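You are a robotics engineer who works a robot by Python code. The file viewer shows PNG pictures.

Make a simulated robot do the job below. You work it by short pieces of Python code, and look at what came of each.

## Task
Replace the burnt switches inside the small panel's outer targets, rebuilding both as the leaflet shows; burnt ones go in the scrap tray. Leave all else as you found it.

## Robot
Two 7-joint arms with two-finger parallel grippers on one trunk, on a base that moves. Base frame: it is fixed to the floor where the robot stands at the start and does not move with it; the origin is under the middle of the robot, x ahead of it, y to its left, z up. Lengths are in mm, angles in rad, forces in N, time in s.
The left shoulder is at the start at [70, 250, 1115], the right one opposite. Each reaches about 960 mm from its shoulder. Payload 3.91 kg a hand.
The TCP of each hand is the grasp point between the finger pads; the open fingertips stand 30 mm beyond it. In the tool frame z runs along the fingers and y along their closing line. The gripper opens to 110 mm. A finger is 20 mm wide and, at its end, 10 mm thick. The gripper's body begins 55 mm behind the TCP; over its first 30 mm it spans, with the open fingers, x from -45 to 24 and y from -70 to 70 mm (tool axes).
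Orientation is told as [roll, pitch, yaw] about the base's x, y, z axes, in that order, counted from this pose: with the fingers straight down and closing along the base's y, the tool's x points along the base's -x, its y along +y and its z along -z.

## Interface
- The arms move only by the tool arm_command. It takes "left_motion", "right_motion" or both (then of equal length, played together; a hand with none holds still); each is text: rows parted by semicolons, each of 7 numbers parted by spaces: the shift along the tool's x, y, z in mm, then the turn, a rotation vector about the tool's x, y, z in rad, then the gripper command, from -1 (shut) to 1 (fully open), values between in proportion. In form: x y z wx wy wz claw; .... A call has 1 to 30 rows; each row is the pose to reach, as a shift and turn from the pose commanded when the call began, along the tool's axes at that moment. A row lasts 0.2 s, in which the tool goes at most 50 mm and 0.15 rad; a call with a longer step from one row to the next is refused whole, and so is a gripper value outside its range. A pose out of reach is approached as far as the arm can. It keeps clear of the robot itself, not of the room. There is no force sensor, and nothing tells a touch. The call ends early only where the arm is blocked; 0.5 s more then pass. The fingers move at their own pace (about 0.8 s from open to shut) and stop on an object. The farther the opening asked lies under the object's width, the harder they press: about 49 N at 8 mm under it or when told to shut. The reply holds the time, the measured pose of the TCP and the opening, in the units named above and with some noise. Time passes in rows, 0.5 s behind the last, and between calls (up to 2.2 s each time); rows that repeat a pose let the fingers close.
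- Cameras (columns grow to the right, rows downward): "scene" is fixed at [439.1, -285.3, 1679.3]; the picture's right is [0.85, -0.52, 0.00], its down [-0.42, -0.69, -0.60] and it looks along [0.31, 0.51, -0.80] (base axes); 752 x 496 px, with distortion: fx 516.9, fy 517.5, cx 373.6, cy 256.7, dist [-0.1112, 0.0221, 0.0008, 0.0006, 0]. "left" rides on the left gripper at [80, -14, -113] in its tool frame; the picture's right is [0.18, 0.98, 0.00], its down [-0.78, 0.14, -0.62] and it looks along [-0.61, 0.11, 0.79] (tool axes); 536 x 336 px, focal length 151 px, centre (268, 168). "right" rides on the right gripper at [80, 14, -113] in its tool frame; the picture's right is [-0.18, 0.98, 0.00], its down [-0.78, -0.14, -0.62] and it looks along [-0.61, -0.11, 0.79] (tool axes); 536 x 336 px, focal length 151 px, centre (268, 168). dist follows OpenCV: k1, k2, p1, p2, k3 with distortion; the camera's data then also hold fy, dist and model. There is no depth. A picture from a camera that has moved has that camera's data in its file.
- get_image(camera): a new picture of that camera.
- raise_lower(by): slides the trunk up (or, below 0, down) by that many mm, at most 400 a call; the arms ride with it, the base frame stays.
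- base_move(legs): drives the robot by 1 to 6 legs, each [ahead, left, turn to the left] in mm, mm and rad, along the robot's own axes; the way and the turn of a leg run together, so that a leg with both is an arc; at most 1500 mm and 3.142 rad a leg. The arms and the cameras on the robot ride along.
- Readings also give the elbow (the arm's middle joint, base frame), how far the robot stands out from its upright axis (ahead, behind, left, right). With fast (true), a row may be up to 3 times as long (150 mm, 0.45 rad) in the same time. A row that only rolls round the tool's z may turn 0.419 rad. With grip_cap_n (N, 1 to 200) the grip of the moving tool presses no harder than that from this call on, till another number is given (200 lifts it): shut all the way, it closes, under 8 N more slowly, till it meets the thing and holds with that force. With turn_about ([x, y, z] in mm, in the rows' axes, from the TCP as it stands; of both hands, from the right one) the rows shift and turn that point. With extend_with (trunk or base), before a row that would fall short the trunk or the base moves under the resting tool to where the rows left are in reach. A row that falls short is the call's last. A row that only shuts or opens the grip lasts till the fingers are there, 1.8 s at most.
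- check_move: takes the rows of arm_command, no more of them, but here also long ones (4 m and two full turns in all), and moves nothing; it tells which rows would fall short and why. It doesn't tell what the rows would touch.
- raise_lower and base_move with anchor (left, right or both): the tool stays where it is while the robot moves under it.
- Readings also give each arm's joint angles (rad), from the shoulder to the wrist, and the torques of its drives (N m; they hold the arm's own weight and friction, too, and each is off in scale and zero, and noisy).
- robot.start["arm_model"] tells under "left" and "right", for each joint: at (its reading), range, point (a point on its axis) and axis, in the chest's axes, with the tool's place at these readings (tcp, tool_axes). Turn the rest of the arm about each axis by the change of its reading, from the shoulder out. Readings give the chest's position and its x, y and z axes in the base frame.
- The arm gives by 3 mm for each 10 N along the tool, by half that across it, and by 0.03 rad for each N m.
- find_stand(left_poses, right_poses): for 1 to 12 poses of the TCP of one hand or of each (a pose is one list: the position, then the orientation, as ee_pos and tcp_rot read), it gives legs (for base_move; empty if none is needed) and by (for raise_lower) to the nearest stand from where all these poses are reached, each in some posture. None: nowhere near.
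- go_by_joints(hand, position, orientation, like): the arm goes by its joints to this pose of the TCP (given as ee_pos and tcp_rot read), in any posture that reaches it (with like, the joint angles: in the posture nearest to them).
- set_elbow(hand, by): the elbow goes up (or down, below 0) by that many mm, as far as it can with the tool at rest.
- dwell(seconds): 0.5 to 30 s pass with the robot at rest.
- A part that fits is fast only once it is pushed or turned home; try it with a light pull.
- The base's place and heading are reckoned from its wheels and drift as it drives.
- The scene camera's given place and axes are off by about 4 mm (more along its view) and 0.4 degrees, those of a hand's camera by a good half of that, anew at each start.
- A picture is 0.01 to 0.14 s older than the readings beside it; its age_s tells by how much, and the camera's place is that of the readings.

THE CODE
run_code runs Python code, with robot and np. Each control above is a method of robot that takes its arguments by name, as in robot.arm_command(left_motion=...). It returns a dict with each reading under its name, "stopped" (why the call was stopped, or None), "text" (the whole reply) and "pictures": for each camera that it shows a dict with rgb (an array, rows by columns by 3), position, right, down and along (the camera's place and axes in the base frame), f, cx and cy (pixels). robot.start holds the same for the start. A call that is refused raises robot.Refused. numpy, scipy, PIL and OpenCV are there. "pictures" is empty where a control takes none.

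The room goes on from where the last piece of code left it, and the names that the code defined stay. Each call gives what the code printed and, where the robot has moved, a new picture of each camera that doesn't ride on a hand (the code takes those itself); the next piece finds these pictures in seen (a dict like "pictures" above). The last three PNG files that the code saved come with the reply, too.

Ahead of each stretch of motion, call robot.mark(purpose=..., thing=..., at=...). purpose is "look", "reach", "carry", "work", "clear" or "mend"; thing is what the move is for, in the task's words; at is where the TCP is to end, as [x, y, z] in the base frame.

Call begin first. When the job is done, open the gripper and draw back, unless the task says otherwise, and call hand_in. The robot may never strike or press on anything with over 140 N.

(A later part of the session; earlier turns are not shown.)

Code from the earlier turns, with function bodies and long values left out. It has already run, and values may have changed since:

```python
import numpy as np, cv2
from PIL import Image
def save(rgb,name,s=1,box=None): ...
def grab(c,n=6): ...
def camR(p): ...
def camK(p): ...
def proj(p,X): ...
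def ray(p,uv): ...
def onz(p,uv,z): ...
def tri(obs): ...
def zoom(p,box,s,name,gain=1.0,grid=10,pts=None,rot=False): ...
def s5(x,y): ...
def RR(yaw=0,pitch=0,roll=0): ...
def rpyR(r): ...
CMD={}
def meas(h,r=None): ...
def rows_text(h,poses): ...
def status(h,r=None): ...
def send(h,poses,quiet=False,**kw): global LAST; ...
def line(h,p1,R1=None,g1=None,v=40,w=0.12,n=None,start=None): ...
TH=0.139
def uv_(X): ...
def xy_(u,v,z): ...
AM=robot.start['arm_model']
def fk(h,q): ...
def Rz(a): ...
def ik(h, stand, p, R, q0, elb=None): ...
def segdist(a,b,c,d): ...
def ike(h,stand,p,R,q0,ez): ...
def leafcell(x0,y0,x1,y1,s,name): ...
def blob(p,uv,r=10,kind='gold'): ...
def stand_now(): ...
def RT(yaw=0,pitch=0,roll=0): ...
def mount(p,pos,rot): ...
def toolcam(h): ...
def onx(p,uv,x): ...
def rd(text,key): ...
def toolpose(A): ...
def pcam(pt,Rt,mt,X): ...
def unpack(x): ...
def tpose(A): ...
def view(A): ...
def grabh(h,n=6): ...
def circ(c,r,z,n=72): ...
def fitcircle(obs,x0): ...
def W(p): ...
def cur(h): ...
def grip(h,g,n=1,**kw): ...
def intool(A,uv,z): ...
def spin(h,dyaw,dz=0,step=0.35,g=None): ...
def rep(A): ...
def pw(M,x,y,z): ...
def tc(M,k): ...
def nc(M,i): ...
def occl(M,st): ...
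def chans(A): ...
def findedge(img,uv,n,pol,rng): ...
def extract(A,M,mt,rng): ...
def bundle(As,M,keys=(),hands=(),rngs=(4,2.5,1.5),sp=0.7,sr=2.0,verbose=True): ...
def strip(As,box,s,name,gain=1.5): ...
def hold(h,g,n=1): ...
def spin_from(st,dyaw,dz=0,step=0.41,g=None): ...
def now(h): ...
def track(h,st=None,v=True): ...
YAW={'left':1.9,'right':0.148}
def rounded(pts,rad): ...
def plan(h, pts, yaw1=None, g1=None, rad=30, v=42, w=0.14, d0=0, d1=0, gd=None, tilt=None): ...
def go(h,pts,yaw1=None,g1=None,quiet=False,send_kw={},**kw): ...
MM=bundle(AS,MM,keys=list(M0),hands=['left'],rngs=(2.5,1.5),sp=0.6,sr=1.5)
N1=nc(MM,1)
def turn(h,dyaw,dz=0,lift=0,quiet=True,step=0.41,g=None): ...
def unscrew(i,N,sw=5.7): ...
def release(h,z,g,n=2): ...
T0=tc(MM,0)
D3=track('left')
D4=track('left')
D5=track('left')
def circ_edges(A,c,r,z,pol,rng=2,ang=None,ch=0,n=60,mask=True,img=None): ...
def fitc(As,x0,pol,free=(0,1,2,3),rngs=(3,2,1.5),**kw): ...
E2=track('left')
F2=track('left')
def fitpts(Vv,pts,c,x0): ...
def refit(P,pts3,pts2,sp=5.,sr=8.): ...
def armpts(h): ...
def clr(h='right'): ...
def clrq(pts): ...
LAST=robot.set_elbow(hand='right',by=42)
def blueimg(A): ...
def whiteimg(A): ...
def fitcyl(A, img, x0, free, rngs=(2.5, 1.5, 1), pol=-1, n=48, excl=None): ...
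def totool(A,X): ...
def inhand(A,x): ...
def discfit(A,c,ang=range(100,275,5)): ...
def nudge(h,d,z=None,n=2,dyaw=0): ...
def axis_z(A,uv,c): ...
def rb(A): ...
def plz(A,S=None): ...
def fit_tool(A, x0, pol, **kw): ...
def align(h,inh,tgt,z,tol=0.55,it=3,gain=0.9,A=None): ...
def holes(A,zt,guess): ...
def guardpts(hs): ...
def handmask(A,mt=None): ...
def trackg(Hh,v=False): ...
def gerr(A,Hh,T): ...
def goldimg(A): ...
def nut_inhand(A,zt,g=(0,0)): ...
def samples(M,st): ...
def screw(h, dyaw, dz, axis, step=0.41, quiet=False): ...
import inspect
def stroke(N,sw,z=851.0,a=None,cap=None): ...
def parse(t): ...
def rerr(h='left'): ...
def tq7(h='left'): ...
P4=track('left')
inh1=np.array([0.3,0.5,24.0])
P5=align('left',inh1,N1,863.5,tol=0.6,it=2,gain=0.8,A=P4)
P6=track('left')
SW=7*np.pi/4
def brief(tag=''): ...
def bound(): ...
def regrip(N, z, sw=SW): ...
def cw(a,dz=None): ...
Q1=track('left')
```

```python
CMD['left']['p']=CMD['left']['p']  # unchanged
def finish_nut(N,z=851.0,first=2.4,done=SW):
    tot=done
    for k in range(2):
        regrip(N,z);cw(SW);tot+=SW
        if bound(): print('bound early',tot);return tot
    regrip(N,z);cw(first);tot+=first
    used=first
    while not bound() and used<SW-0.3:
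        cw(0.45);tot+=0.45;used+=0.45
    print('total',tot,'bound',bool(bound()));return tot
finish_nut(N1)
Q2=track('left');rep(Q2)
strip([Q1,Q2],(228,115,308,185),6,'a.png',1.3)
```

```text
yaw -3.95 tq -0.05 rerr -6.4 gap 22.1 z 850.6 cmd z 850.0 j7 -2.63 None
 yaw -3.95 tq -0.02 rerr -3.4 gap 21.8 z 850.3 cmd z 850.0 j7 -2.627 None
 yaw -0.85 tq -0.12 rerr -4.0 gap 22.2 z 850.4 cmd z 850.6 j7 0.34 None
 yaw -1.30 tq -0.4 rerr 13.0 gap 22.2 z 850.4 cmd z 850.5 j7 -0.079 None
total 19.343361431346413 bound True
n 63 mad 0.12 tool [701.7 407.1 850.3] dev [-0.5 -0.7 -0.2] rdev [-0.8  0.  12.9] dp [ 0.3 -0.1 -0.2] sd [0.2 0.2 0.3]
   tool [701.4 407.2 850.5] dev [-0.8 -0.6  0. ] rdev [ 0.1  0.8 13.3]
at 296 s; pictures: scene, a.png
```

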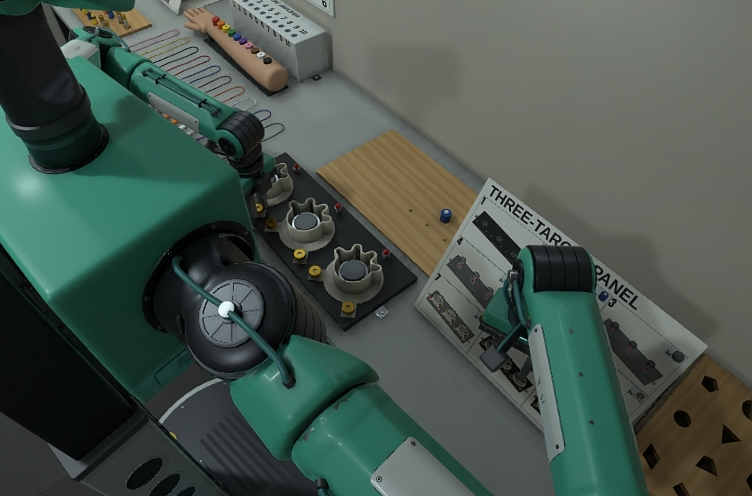

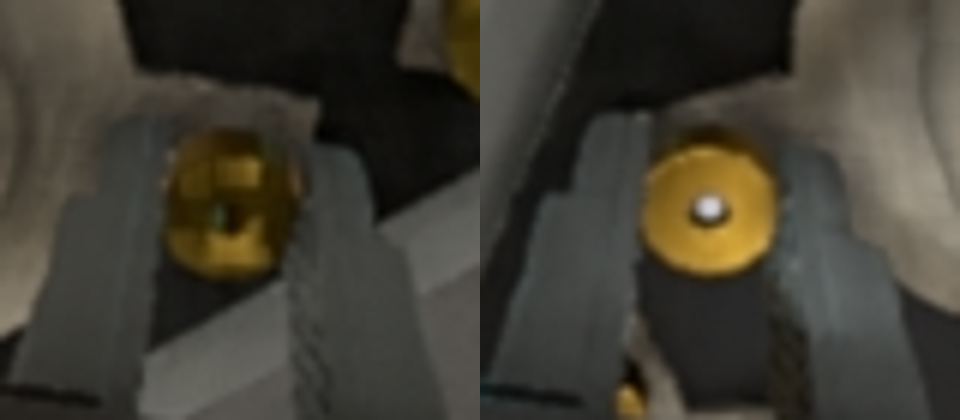

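```python
for k in range(3):
    cw(0.12,0)
    if LAST['left_finger_gap']>22.9 or tq7()<-0.9: break
```

```text
yaw -1.42 tq -0.58 rerr 14.0 gap 22.3 z 850.4 cmd z 850.5 j7 -0.197 None
 yaw -1.54 tq -0.67 rerr 22.0 gap 22.2 z 850.4 cmd z 850.5 j7 -0.3 None
 yaw -1.66 tq -0.57 rerr 16.0 gap 22.9 z 850.5 cmd z 850.5 j7 -0.417 None
at 298 s; pictures: scene
```

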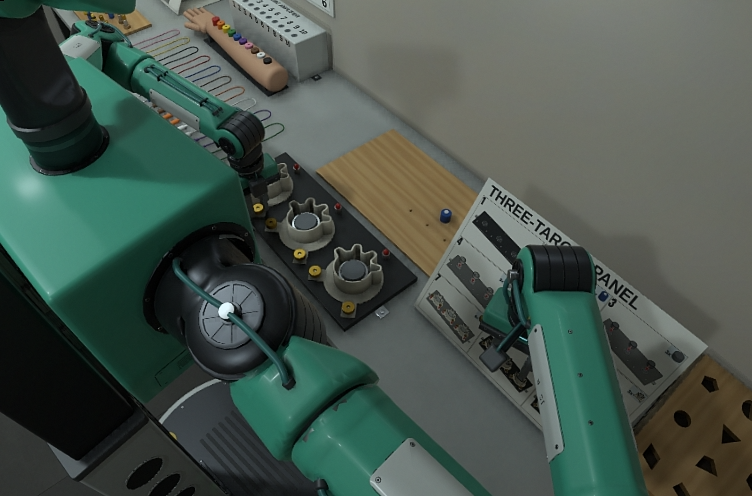

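```python
strip([E2,F2,D4],(168,40,368,220),3,'a.png',1.2)
N4=np.array(nc(MM,4))[:2];N5=np.array(nc(MM,5))[:2];T2=np.array(tc(MM,2))[:2];print(N4,N5,T2)
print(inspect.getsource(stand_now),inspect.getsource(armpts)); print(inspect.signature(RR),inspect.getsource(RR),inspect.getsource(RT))
q0=np.array(LAST['left_joint angles'])
for nm,p in [('N4',[*N4,850]),('N5',[*N5,850]),('T2',[*T2,858]),('n1',[900,215,841]),('g',[1012,315,855]),('r',[920,120,844])]:
    for yaw in (-4.4,-1.57,1.0):
        qq=q0.copy();qq[6]=np.clip(yaw+1.6,-2.8,2.8)
        q,e,pts=ike('left',stand_now(),W(p),RT(yaw),qq,1100)
        print(nm,yaw,q.round(2),round(e,1),'elbow',(Rz(-TH)@pts[3]).round(0))
print(AM['left']['range'])
```

```text
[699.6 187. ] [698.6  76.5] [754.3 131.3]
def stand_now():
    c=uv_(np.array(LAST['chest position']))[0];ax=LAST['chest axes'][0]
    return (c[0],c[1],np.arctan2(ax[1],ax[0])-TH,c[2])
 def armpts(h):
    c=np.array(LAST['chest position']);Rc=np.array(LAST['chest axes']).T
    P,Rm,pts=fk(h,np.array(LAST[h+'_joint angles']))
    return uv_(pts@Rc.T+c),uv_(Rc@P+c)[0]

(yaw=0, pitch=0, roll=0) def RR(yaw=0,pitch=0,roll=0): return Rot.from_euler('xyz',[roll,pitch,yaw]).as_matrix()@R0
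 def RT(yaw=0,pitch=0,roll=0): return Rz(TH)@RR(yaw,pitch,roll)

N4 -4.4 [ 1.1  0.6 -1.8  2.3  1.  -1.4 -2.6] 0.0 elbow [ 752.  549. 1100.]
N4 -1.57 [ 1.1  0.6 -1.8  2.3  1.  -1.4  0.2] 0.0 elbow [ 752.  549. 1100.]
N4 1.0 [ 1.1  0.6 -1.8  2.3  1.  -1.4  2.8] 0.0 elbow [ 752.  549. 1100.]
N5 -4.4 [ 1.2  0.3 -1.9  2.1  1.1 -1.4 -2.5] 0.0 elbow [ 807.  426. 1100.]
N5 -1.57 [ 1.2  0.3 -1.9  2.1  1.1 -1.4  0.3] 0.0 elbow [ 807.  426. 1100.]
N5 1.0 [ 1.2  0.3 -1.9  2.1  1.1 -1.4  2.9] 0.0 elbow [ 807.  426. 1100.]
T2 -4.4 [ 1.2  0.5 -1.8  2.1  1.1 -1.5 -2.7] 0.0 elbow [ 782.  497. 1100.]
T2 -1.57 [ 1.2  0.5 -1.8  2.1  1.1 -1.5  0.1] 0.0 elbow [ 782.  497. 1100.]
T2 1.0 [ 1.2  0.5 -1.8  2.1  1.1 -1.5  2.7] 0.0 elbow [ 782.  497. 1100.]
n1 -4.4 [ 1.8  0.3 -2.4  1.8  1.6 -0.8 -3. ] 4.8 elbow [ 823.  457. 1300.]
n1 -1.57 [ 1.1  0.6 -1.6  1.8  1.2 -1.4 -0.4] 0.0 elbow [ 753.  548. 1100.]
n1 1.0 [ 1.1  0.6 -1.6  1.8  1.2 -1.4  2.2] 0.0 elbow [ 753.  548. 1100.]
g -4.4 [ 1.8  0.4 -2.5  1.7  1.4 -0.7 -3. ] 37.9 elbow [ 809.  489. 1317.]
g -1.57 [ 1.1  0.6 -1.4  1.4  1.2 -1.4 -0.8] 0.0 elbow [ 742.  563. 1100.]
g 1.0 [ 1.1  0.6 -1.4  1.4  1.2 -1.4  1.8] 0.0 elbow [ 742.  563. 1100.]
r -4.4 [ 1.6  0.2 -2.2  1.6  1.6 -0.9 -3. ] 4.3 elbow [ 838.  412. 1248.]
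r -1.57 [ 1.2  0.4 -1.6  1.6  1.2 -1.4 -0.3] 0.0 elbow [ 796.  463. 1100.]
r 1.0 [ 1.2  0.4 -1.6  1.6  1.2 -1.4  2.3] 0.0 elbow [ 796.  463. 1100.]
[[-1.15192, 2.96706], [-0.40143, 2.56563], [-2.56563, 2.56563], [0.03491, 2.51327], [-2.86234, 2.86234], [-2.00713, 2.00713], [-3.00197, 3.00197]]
at 298 s; pictures: a.png
```

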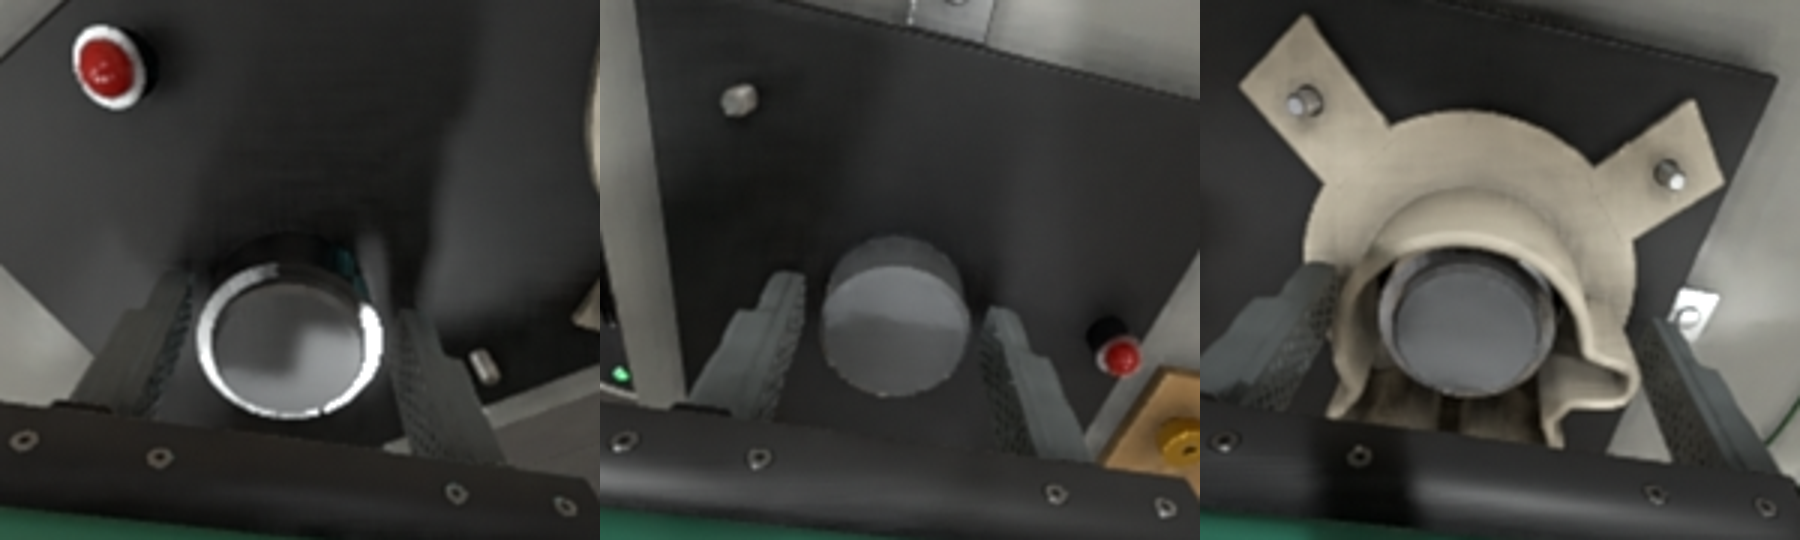

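```python
robot.mark(purpose='clear',thing='inner nut of the left target',at=W([*N1,915]).tolist())
grip('left',32,quiet=True)
STATE={'guard':[1,1,1],'nut':[1,1,1,1,1,1]}
robot.mark(purpose='reach',thing='inner nut of the right target',at=W([*N4,850]).tolist())
c=cur('left')
go('left',[(c[0],c[1],918),(*N4,918),(*N4,870)],yaw1=-4.5,g1=32,d0=45,d1=25,w=0.26)
R1=track('left');rep(R1)
zoom(R1,(0,0,536,336),2,'a.png',1.2,grid=0,pts=proj(view(R1),[[*N4,832.15],[*N5,832.15],[*T2,844.5]]))
```

```text
left t 301.9 pos [669.5 282.7 870.1] rot [0.003, -0.002, 1.919] err [2.6 0.6 0.1] rerr(mrad) [ 0.9  3.5 -3.2] gap 32.1 stopped None
   q [1.354, 0.269, -1.937, 2.114, 1.164, -1.33, -2.717] tq [23.38, 2.36, 7.2, 5.58, -0.15, 0.16, 0.07] elbow [672.6, 637.8, 1158.5]
n 181 mad 0.14 tool [700.7 185.6 871.1] dev [ 1.2 -1.4  1.1] rdev [-0.5  1.3 -1.4] dp [-0.5 -1.   0.8] sd [0.2 0.1 0.2]
   tool [701.2 186.6 870.2] dev [ 1.6 -0.4  0.2] rdev [ 0.7  3.2 -2.3]
at 302 s; pictures: scene, a.png
```

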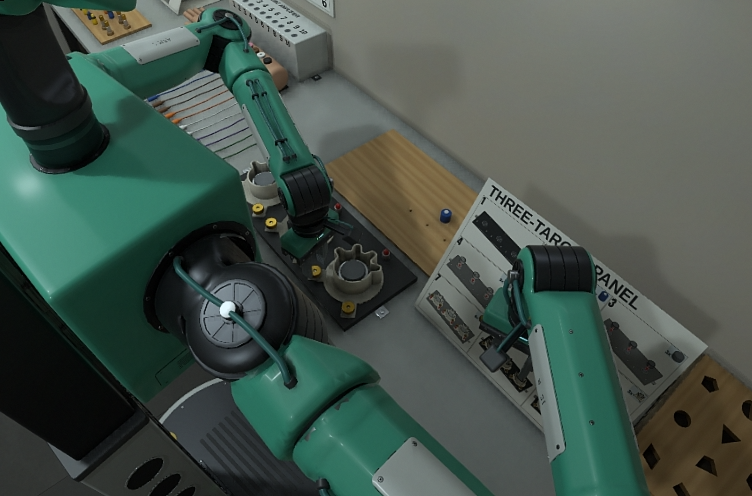

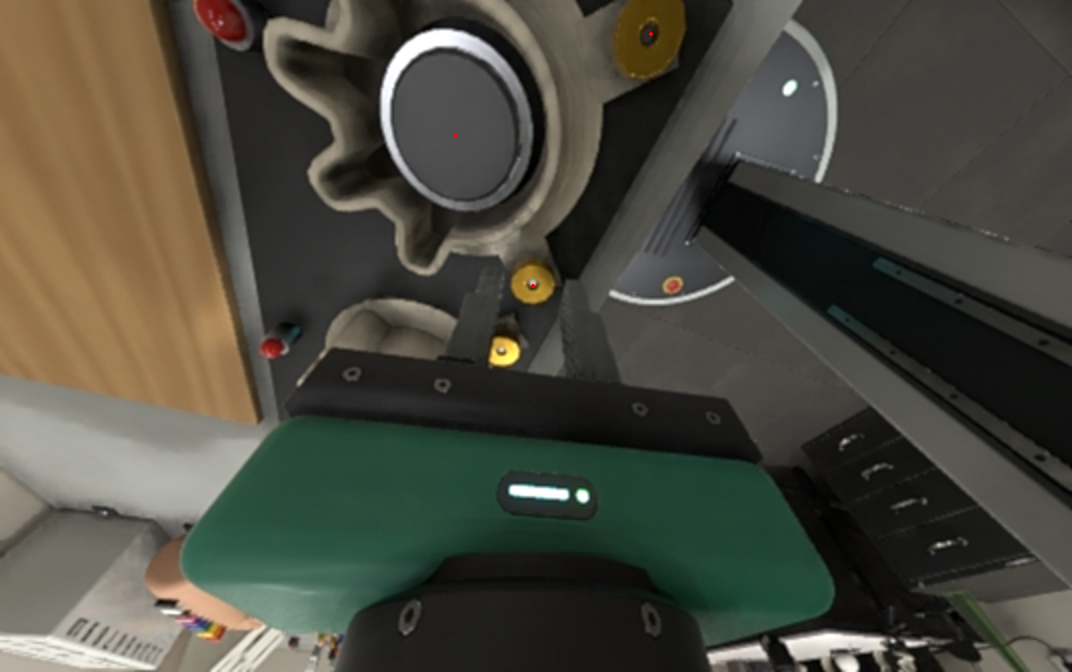

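```python
nudge('left',(-0.6,0.8),850.5,n=2)
R2=track('left');rep(R2)
st=now('left');rows=spin_from(st,SW,1.0,0.41,None)
print(robot.check_move(left_motion=rows_text('left',rows))['text'])
zoom(R2,(188,80,348,200),5,'a.png',1.2,pts=proj(view(R2),[[*N4,832.15]]))
```

```text
n 158 mad 0.13 tool [699.8 185.9 850.4] dev [ 0.8 -1.9 -0.1] rdev [-0.7  2.6  1.4] dp [ 0.2 -0.9 -0.2] sd [0.1 0.2 0.2]
   tool [699.5 186.8 850.6] dev [ 0.6 -1.   0.1] rdev [ 0.8  3.8 -0.6]
left hand would fall short: row 9, 10, 11, 12, 13, 14 (row 9: joint 3, 7 at its end (1 is at the shoulder); short by 1.0 mm and 2.059 rad; another posture of the arm reaches the last pose; with extend_with the robot looks for a place from which the rows are in reach)
at 303 s; pictures: scene, a.png
```

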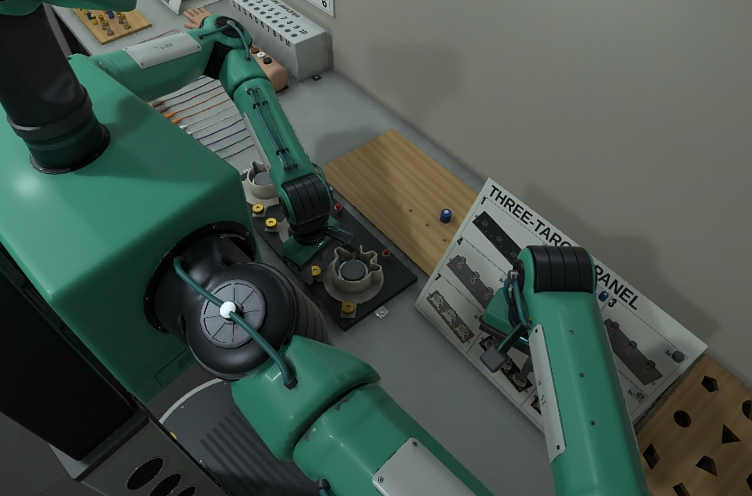

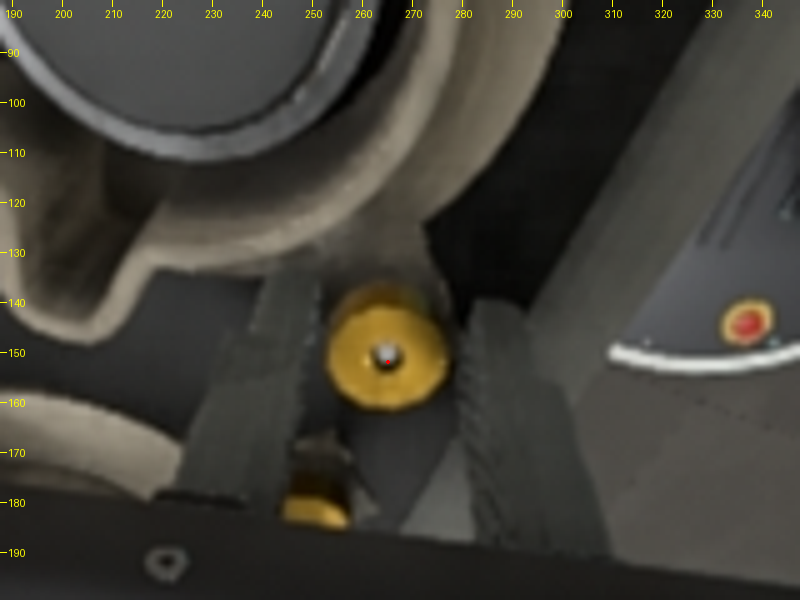

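```python
txt='; '.join('0 0 0 0 0 %.4f -1'%(-SW*(i+1)/14) for i in range(14))
print(robot.check_move(left_motion=txt)['text'])
print(rows_text('left',rows)[:700])
```

```text
every row is in reach
0.00 0.00 -0.07 0.00000 0.00000 -0.39270 -0.4182; 0.00 0.00 -0.14 0.00000 0.00000 -0.78540 -0.4182; 0.00 0.00 -0.21 0.00000 0.00000 -1.17810 -0.4182; 0.00 0.00 -0.29 0.00000 0.00000 -1.57080 -0.4182; 0.00 0.00 -0.36 -0.00000 -0.00000 -1.96350 -0.4182; 0.00 0.00 -0.43 -0.00000 -0.00000 -2.35619 -0.4182; 0.00 0.00 -0.50 -0.00000 -0.00000 -2.74889 -0.4182; 0.00 0.00 -0.57 -0.00000 -0.00000 -3.14159 -0.4182; 0.00 0.00 -0.64 0.00000 0.00000 2.74889 -0.4182; 0.00 0.00 -0.71 0.00000 0.00000 2.35619 -0.4182; 0.00 0.00 -0.79 0.00000 0.00000 1.96350 -0.4182; 0.00 0.00 -0.86 0.00000 0.00000 1.57080 -0.4182; 0.00 0.00 -0.93 0.00000 0.00000 1.17810 -0.4182; 0.00 0.00 -1.00 0.00000 0.00000 0.78540 -0.4182
at 303 s; pictures: scene
```

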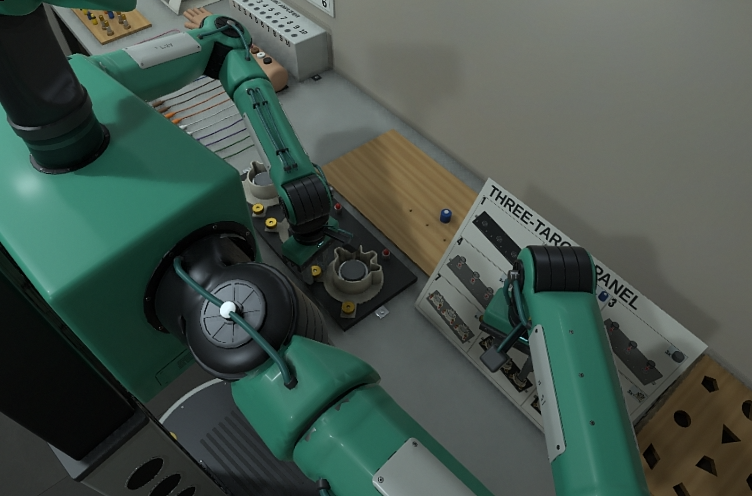

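```python
def unscrew2(i,N,last=4.3):
    STATE['nut'][i]=2
    robot.mark(purpose='work',thing='nut of the right target, unscrew',at=W([*N,858]).tolist())
    for k in range(4):
        if k:
            grip('left',32,quiet=True);turn('left',-SW)
        grip('left',0,quiet=True);g0=LAST['left_finger_gap']
        if k<3: turn('left',SW,0.95)
        else: turn('left',last,2.0,lift=4.0)
        brief('g0 %.1f'%g0)
        if LAST['stopped'] or LAST['left_finger_gap']>22.7: return
    return track('left')
R3=unscrew2(4,N4)
if R3: rep(R3);print(nut_inhand(R3,18.3)[:2]);strip([R2,R3],(218,110,318,190),6,'a.png',1.2)
```

```text
g0 23.1 yaw 1.00 tq 0.01 rerr 5.2 gap 21.9 z 851.3 cmd z 851.5 j7 2.428 None
g0 22.0 yaw 1.00 tq 0.04 rerr 0.2 gap 22.0 z 851.5 cmd z 852.4 j7 2.426 None
g0 22.4 yaw 1.00 tq 0.04 rerr -1.8 gap 22.4 z 852.6 cmd z 853.4 j7 2.429 None
g0 22.2 yaw -0.20 tq 0.0 rerr 4.0 gap 22.2 z 860.6 cmd z 859.4 j7 1.408 None
n 232 mad 0.37 tool [699.3 186.1 860.4] dev [ 0.4 -1.7  1.1] rdev [-0.  -4.5  1.6] dp [-0.6 -0.7  0.1] sd [0.1 0.2 0.1]
   tool [699.9 186.7 860.3] dev [ 1. -1.  1.] rdev [ 0.8 -4.1  4.6]
(array([ 1.1,  0.4, 18.3]), np.float64(0.2320305132065199))
at 330 s; pictures: scene, a.png
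```

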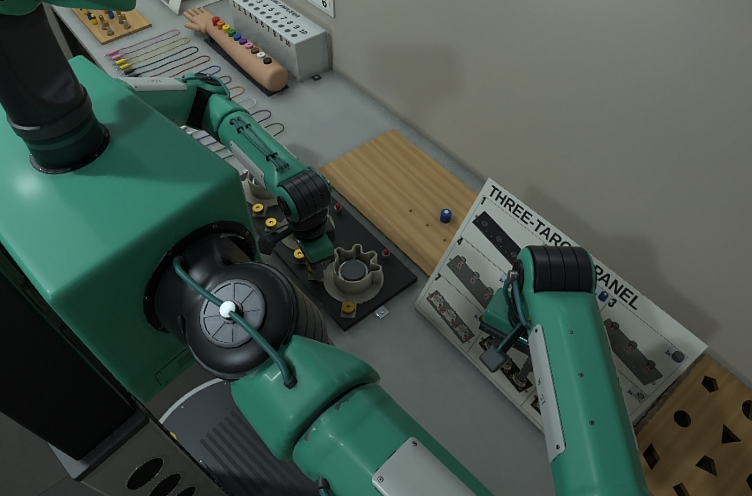

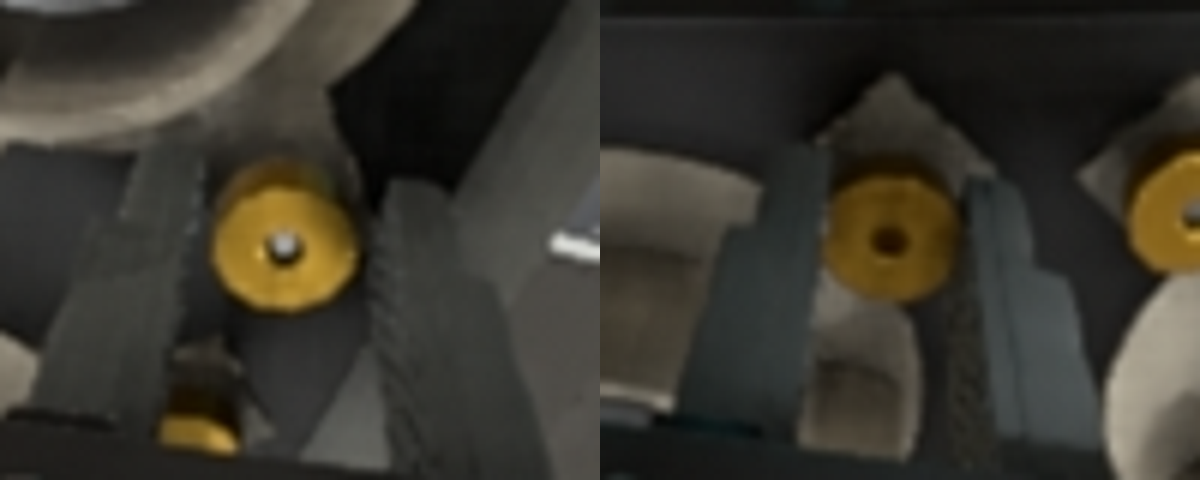

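```python
PK4=np.array([902.,335.]);PK5=np.array([902.,283.])
robot.mark(purpose='carry',thing='inner nut of the right target, park on the board',at=W([*PK4,841]).tolist())
STATE['nut'][4]=0
c=cur('left')
go('left',[(c[0],c[1],922),(*PK4,922),(*PK4,845)],yaw1=-1.57,d0=45,d1=35)
nudge('left',(0,0),840.3,n=1);status('left')
R4=grabh('left',4);rep(R4);print(nut_inhand(R4,18.3)[:2])
zoom(R4,(188,80,348,200),5,'a.png',1.2)
```

```text
left t 333.2 pos [846.9 458.6 845.3] rot [0.004, 0.002, -1.43] err [0.  1.9 0.3] rerr(mrad) [ 2.5 -3.7  1. ] gap 22.2 stopped None
   q [1.206, 0.541, -1.628, 1.66, 1.225, -1.358, -0.552] tq [27.08, 3.45, 7.93, 5.31, -0.2, 0.16, 0.03] elbow [599.7, 722.9, 1120.6]
left t 333.7 pos [845.9 458.2 842.5] rot [0.004, 0.001, -1.429] err [-1.   1.5  2.2] rerr(mrad) [ 1.6 -3.8  2. ] gap 22.2 stopped None
   q [1.203, 0.539, -1.63, 1.655, 1.222, -1.354, -0.552] tq [25.66, 3.56, 7.27, 4.36, -0.12, 0.38, -0.02] elbow [596.0, 721.2, 1119.4]
   tool [901.2 336.3 842.6] dev [-0.8  1.3  2.3] rdev [ 1.9 -3.7  2.8]
(array([ 1.1, -0.3, 18.3]), np.float64(0.3932888097760143))
at 334 s; pictures: scene, a.png
```

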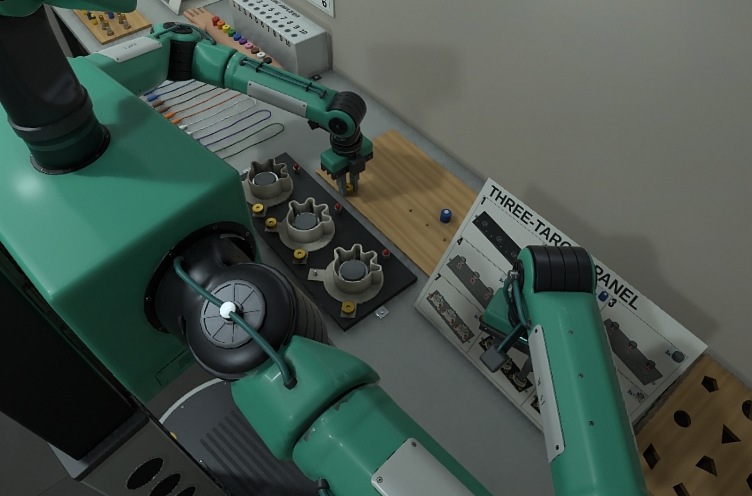

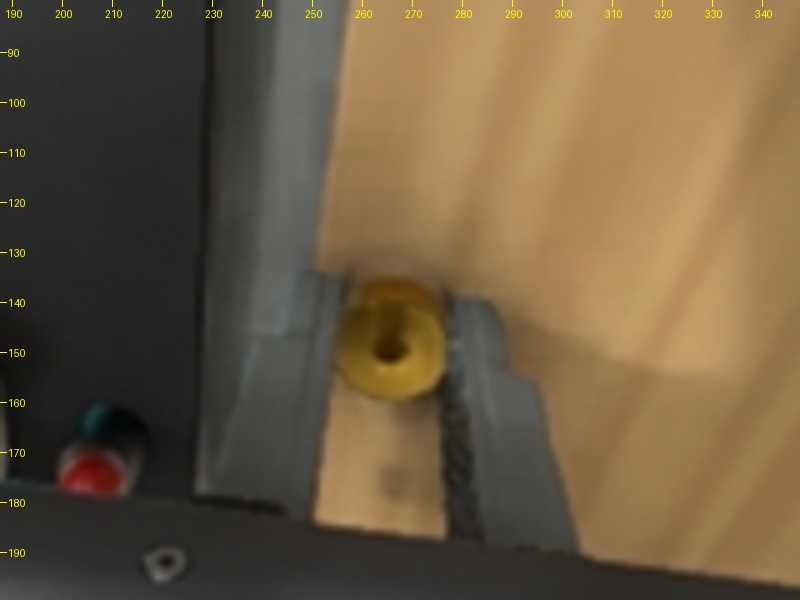

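```python
robot.mark(purpose='clear',thing='inner nut of the right target',at=W([*PK4,915]).tolist())
release('left',842.0,32)
R5=grabh('left',3)
x,m,E=fitcyl(R5,goldimg(R5),[901.2,337,823,814,11.6],(0,1));print(x,m);PK4=x[:2]
robot.mark(purpose='reach',thing='outer nut of the right target',at=W([*N5,850]).tolist())
c=cur('left')
go('left',[(c[0],c[1],922),(*N5,922),(*N5,870)],yaw1=-4.5,d0=40,d1=25,w=0.24)
R6=track('left');rep(R6)
zoom(R6,(0,0,536,336),2,'a.png',1.2,grid=0,pts=proj(view(R6),[[*N4,828.5],[*N5,832.15]]))
```

```text
[902.9 335.5 823.  814.   11.6] 0.481725325276142
left t 338.5 pos [682.6 173.  870.8] rot [-0.001, -0.002, 1.918] err [1.3 0.4 0.8] rerr(mrad) [ 2.2 -0.3 -4.2] gap 31.9 stopped None
   q [1.337, -0.021, -1.909, 1.906, 1.227, -1.344, -2.644] tq [22.79, 0.13, 7.82, 4.18, 0.0, 0.27, -0.01] elbow [715.1, 528.8, 1149.4]
n 153 mad 0.13 tool [700.1  74.8 869.8] dev [ 1.4 -1.7 -0.2] rdev [ 0.7 -2.3 -2.3] dp [ 0.6 -1.5  0.1] sd [0.2 0.2 0.3]
   tool [699.5  76.4 869.7] dev [ 0.8 -0.1 -0.3] rdev [ 1.6 -0.6 -2.5]
at 339 s; pictures: scene, a.png
```

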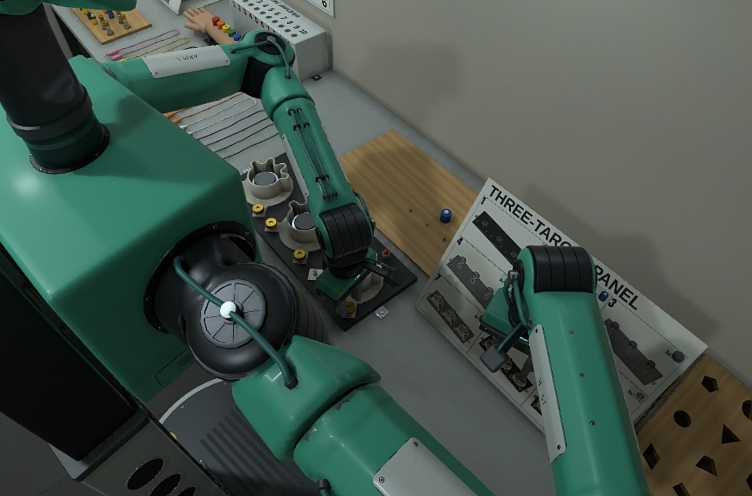

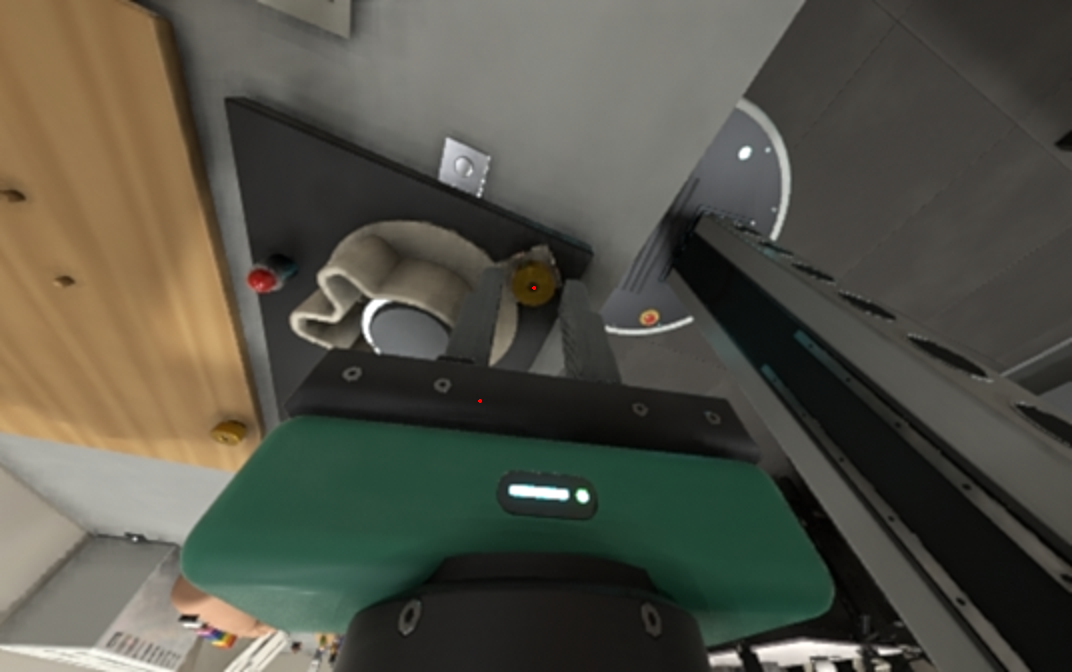

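```python
nudge('left',(-0.7,1.2),850.3,n=2)
R7=track('left');rep(R7)
e=N5-tpose(R7)[0][:2];print(e)
txt='; '.join('0 0 0 0 0 %.4f -1'%(-SW*(i+1)/14) for i in range(14))
ck=robot.check_move(left_motion=txt)['text'];print(ck)
R8=None
if np.linalg.norm(e)<2.0 and 'every row' in ck:
    R8=unscrew2(5,N5)
if R8: rep(R8);print(nut_inhand(R8,19)[:2]);strip([R7,R8],(218,110,318,190),6,'a.png',1.2)
```

```text
n 135 mad 0.11 tool [698.4  76.8 850.4] dev [ 0.4 -0.9  0.1] rdev [ 0.9 -2.5 -2.4] dp [ 0.9 -1.5  0.4] sd [0.2 0.2 0.2]
   tool [697.5  78.3 850. ] dev [-0.5  0.5 -0.3] rdev [ 2.8 -1.  -2.5]
[ 0.3 -0.3]
every row is in reach
g0 23.3 yaw 1.00 tq -0.01 rerr 2.2 gap 22.3 z 850.5 cmd z 851.2 j7 2.555 None
g0 22.3 yaw 1.00 tq 0.03 rerr 0.2 gap 22.3 z 853.9 cmd z 852.2 j7 2.567 None
g0 22.2 yaw 1.00 tq 0.05 rerr 4.2 gap 22.2 z 853.4 cmd z 853.2 j7 2.581 None
g0 22.1 yaw -0.20 tq -0.01 rerr -3.0 gap 22.1 z 859.8 cmd z 859.2 j7 1.538 None
n 168 mad 0.20 tool [699.2  76.7 859.3] dev [ 1.2 -1.   0.2] rdev [ 1.3 -3.8 -4.7] dp [ 0.5 -0.8 -0.4] sd [0.2 0.2 0.3]
   tool [698.7  77.5 859.7] dev [ 0.7 -0.2  0.6] rdev [ 0.4 -3.9 -2.7]
(array([ 0.6, -0. , 19. ]), np.float64(0.4112395972865457))
at 366 s; pictures: scene, a.png
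```

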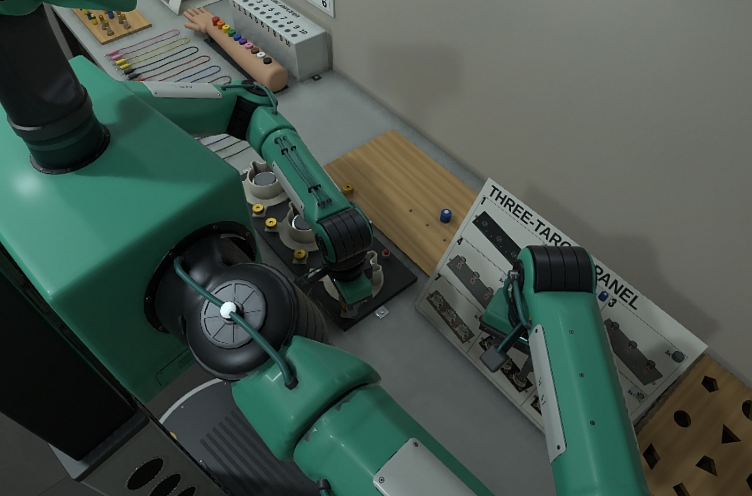

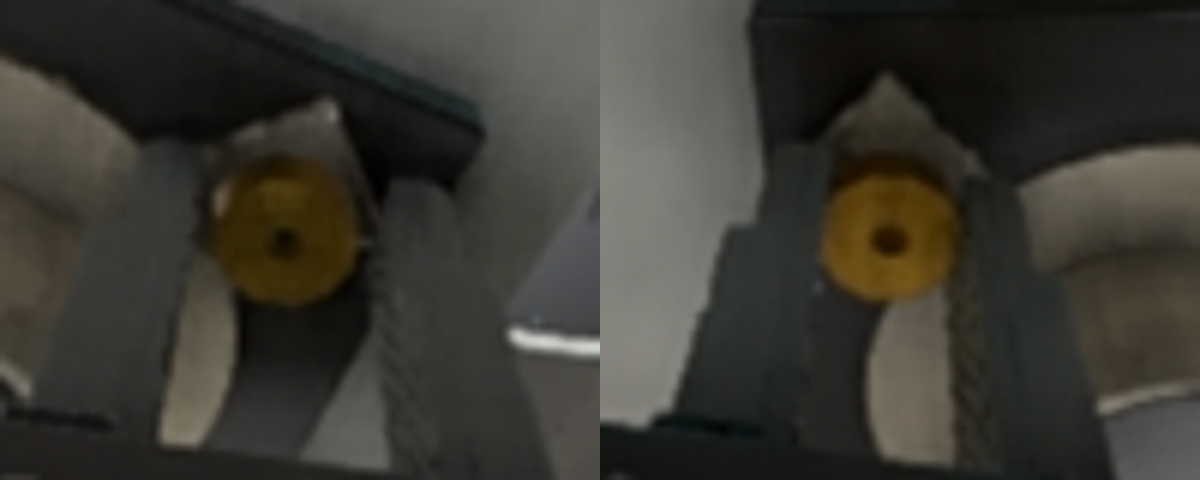

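```python
PK5=np.array([903.,282.])
robot.mark(purpose='carry',thing='outer nut of the right target, park on the board',at=W([*PK5,841]).tolist())
STATE['nut'][5]=0
c=cur('left')
go('left',[(c[0],c[1],925),(*PK5,925),(*PK5,841)])
R9=grabh('left',4);rep(R9);print(nut_inhand(R9,19)[:2])
zoom(R9,(188,80,348,200),5,'a.png',1.2)
```

```text
left t 368.8 pos [854.5 404.1 843. ] rot [0.001, -0.001, -0.064] err [-0.7 -0.3  2. ] rerr(mrad) [ 0.9 -1.1 -3. ] gap 22.1 stopped None
   q [1.159, 0.429, -1.574, 1.618, 1.18, -1.417, 0.869] tq [27.78, 2.49, 7.63, 5.41, -0.12, 0.19, 0.03] elbow [620.4, 685.9, 1096.7]
   tool [902.5 281.7 843.4] dev [-0.5 -0.3  2.4] rdev [ 1.9 -0.8 -2.5]
(array([ 1.1,  0.2, 19. ]), np.float64(0.08814596863043178))
at 369 s; pictures: scene, a.png
```

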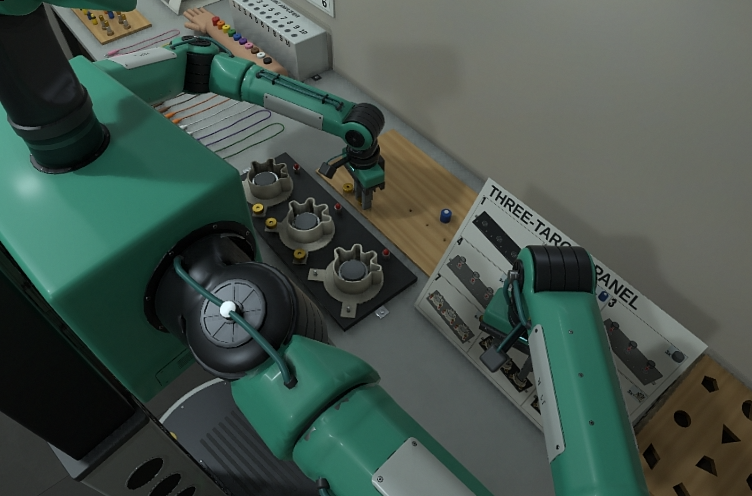

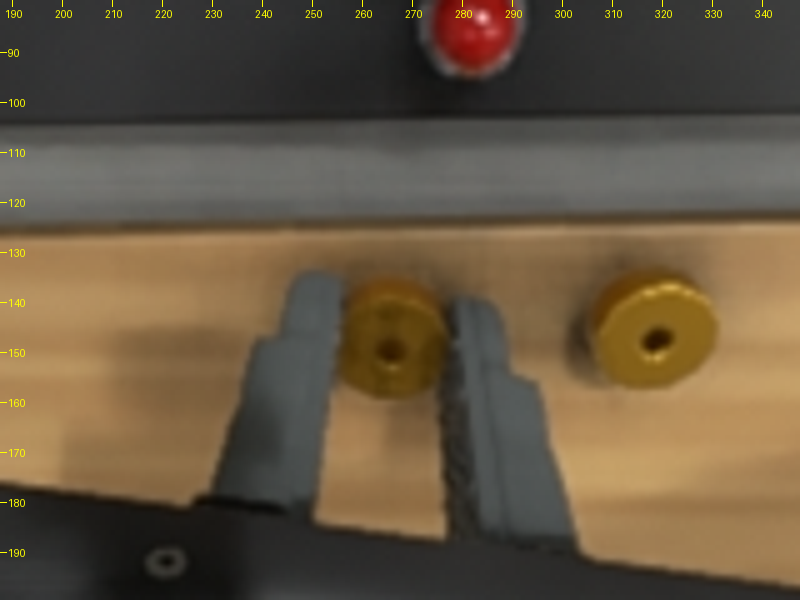

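```python
robot.mark(purpose='clear',thing='outer nut of the right target',at=W([*PK5,915]).tolist())
release('left',842.5,32)
R10=grabh('left',3)
x,m,E=fitcyl(R10,goldimg(R10),[902,282,823,814,11.6],(0,1));print(x,m);PK5=x[:2]
x,m,E=fitcyl(R10,goldimg(R10),[*PK4,823,814,11.6],(0,1));print(x,m)
GG=T2+np.array([0.7,8.5])
robot.mark(purpose='reach',thing='guard of the right target',at=W([*GG,860]).tolist())
c=cur('left')
go('left',[(c[0],c[1],930),(*GG,930),(*GG,905)],yaw1=-0.008,g1=110,d0=30,d1=10,gd=(45,200))
S1=track('left');rep(S1)
# outline of the left guard's rim for comparison
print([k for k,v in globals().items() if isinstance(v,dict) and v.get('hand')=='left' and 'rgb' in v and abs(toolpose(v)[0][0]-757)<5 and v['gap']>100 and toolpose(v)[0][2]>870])
zoom(S1,(138,30,398,230),4,'a.png',1.2,grid=0)
```

```text
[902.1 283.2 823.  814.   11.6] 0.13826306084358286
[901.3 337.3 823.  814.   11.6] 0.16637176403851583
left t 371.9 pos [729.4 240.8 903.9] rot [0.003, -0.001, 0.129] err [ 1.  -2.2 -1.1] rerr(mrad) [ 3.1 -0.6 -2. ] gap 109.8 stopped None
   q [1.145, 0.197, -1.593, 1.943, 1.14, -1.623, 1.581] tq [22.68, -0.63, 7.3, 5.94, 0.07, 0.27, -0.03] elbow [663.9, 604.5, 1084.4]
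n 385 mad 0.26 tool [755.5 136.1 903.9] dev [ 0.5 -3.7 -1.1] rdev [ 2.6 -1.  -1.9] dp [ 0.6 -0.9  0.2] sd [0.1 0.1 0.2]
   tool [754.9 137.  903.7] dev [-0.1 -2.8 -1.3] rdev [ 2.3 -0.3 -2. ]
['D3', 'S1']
at 372 s; pictures: scene, a.png
```

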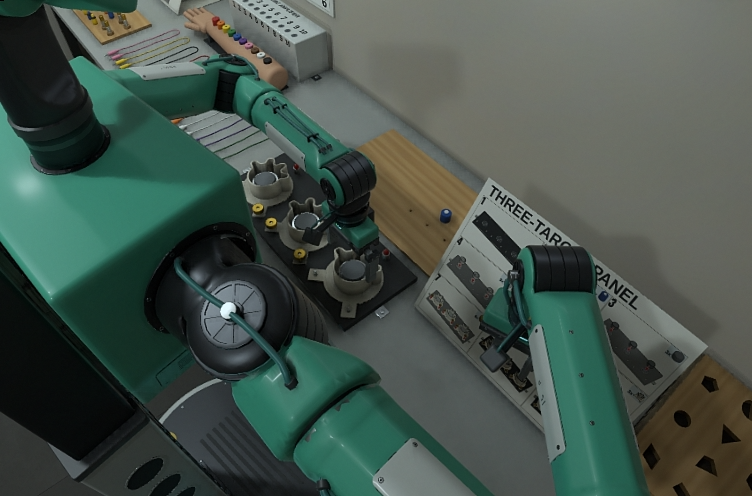

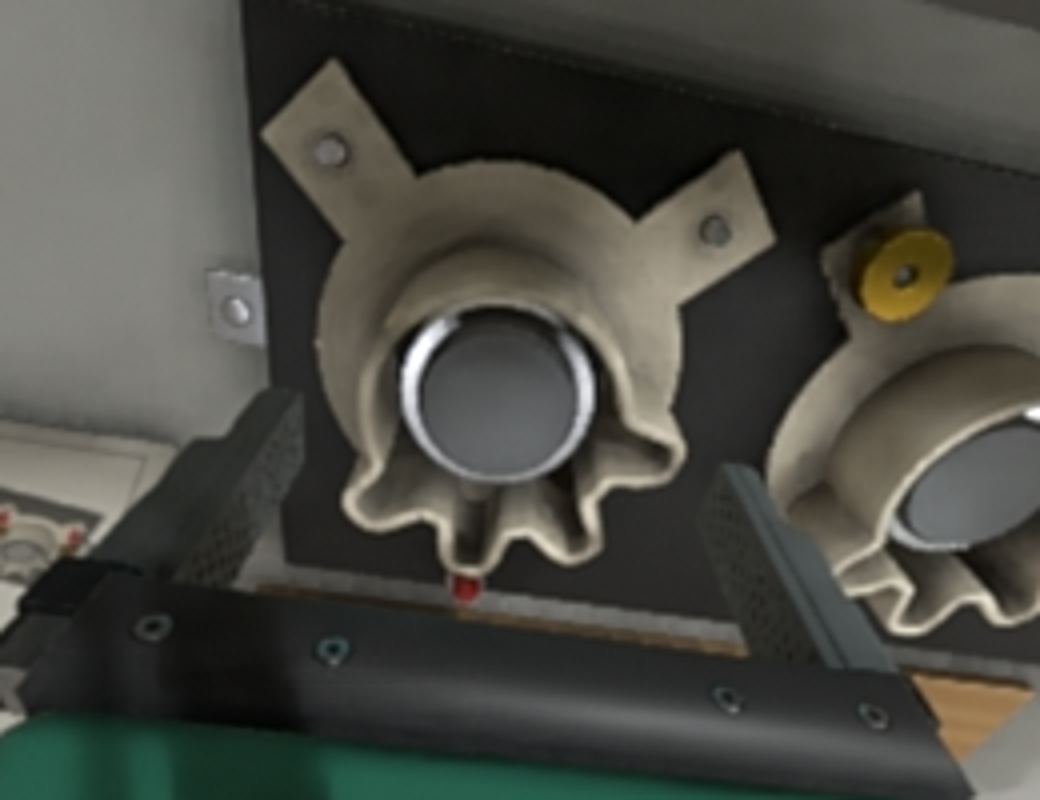

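```python
print(MM)
import cv2
def ortho(A,c,z,half=75,s=5):
    g=np.arange(-half,half,1/s);U,V=np.meshgrid(c[0]-g,c[1]-g,indexing='ij')
    uv=proj(view(A),np.c_[U.ravel(),V.ravel(),np.full(U.size,z)]).reshape(*U.shape,2).astype(np.float32)
    return np.clip(cv2.remap(A['rgb'].astype(np.float32),uv[...,0],uv[...,1],cv2.INTER_CUBIC)*1.3,0,255).astype(np.uint8)
print(tpose(D3)[0],tpose(D4)[0]-[*T0[:2],0],tpose(D5)[0]-[*T0[:2],0])
ims=[]
for A,c in((D3,T0),(S1,T2)):
    im=ortho(A,c,858.0);
    for dv in (8.5-55,8.5+55):
        x=int((75-dv)*5);cv2.line(im,(x,int((75-10.7)*5)),(x,int((75+9.3)*5)),(255,0,0),1)
    ims.append(im)
Image.fromarray(np.hstack(ims)).save('a.png')
```

```text
{'uc': np.float64(755.6618882161254), 'vc': np.float64(296.57533239417955), 'psi': np.float64(-0.008170032631914827), 'P': np.float64(165.29209538044717), 'nu': np.float64(55.212294954748224), 'front': np.float64(-83.66734537551797), 'back': np.float64(103.81120265903651), 'hl': np.float64(244.63510350299498), 'zt': np.float64(798.0359092737472), 'zp': np.float64(812.7486674946603), 'zf': np.float64(817.5911578513759), 'rf': np.float64(60.89887751391795), 'rn': np.float64(11.570394427846454), 'zn': np.float64(832.1517866737679), 'znb': np.float64(823.2547454335378), 'tw': np.float64(13.931626279466782), 'te': np.float64(91.86043223615384)}
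[755.8 472.  904.6] [  0.    9.1 858.8] [  0.8   9.5 858.9]
at 372 s; pictures: a.png
```

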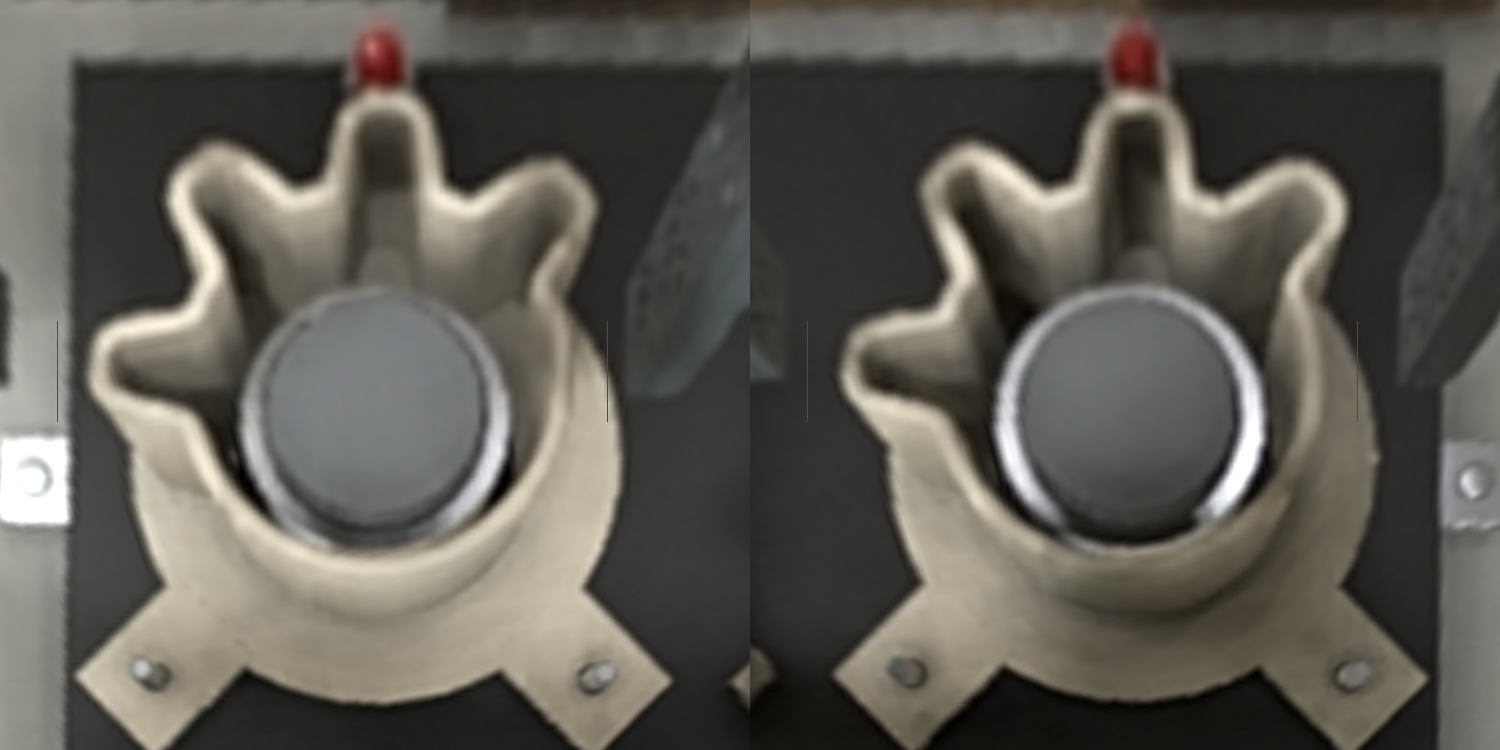

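```python
c=cur('left')
go('left',[(c[0]-0.3,c[1]+2.8,890),(c[0]-0.3,c[1]+2.8,859.5)],rad=8)
S2=track('left');rep(S2);print(tpose(S2)[0]-[*T2,0])
strip([D4,S2],(168,40,368,220),3,'a.png',1.2)
```

```text
left t 373.0 pos [730.4 244.2 858.7] rot [0.003, 0.0, 0.129] err [ 2.7 -1.6 -0.8] rerr(mrad) [ 3.   0.4 -2. ] gap 109.8 stopped None
   q [1.087, 0.208, -1.642, 1.89, 1.065, -1.564, 1.545] tq [22.64, 0.03, 7.12, 6.64, -0.19, 0.27, -0.04] elbow [651.2, 606.5, 1064.5]
n 250 mad 0.33 tool [755.9 138.8 859.5] dev [ 1.2 -3.8 -0. ] rdev [ 1.1  0.4 -2.3] dp [-0.5 -1.2  0.1] sd [0.1 0.1 0.2]
   tool [756.4 140.  859.3] dev [ 1.7 -2.6 -0.2] rdev [ 1.6  0.4 -2.3]
[  1.6   7.5 859.5]
at 373 s; pictures: scene, a.png
```

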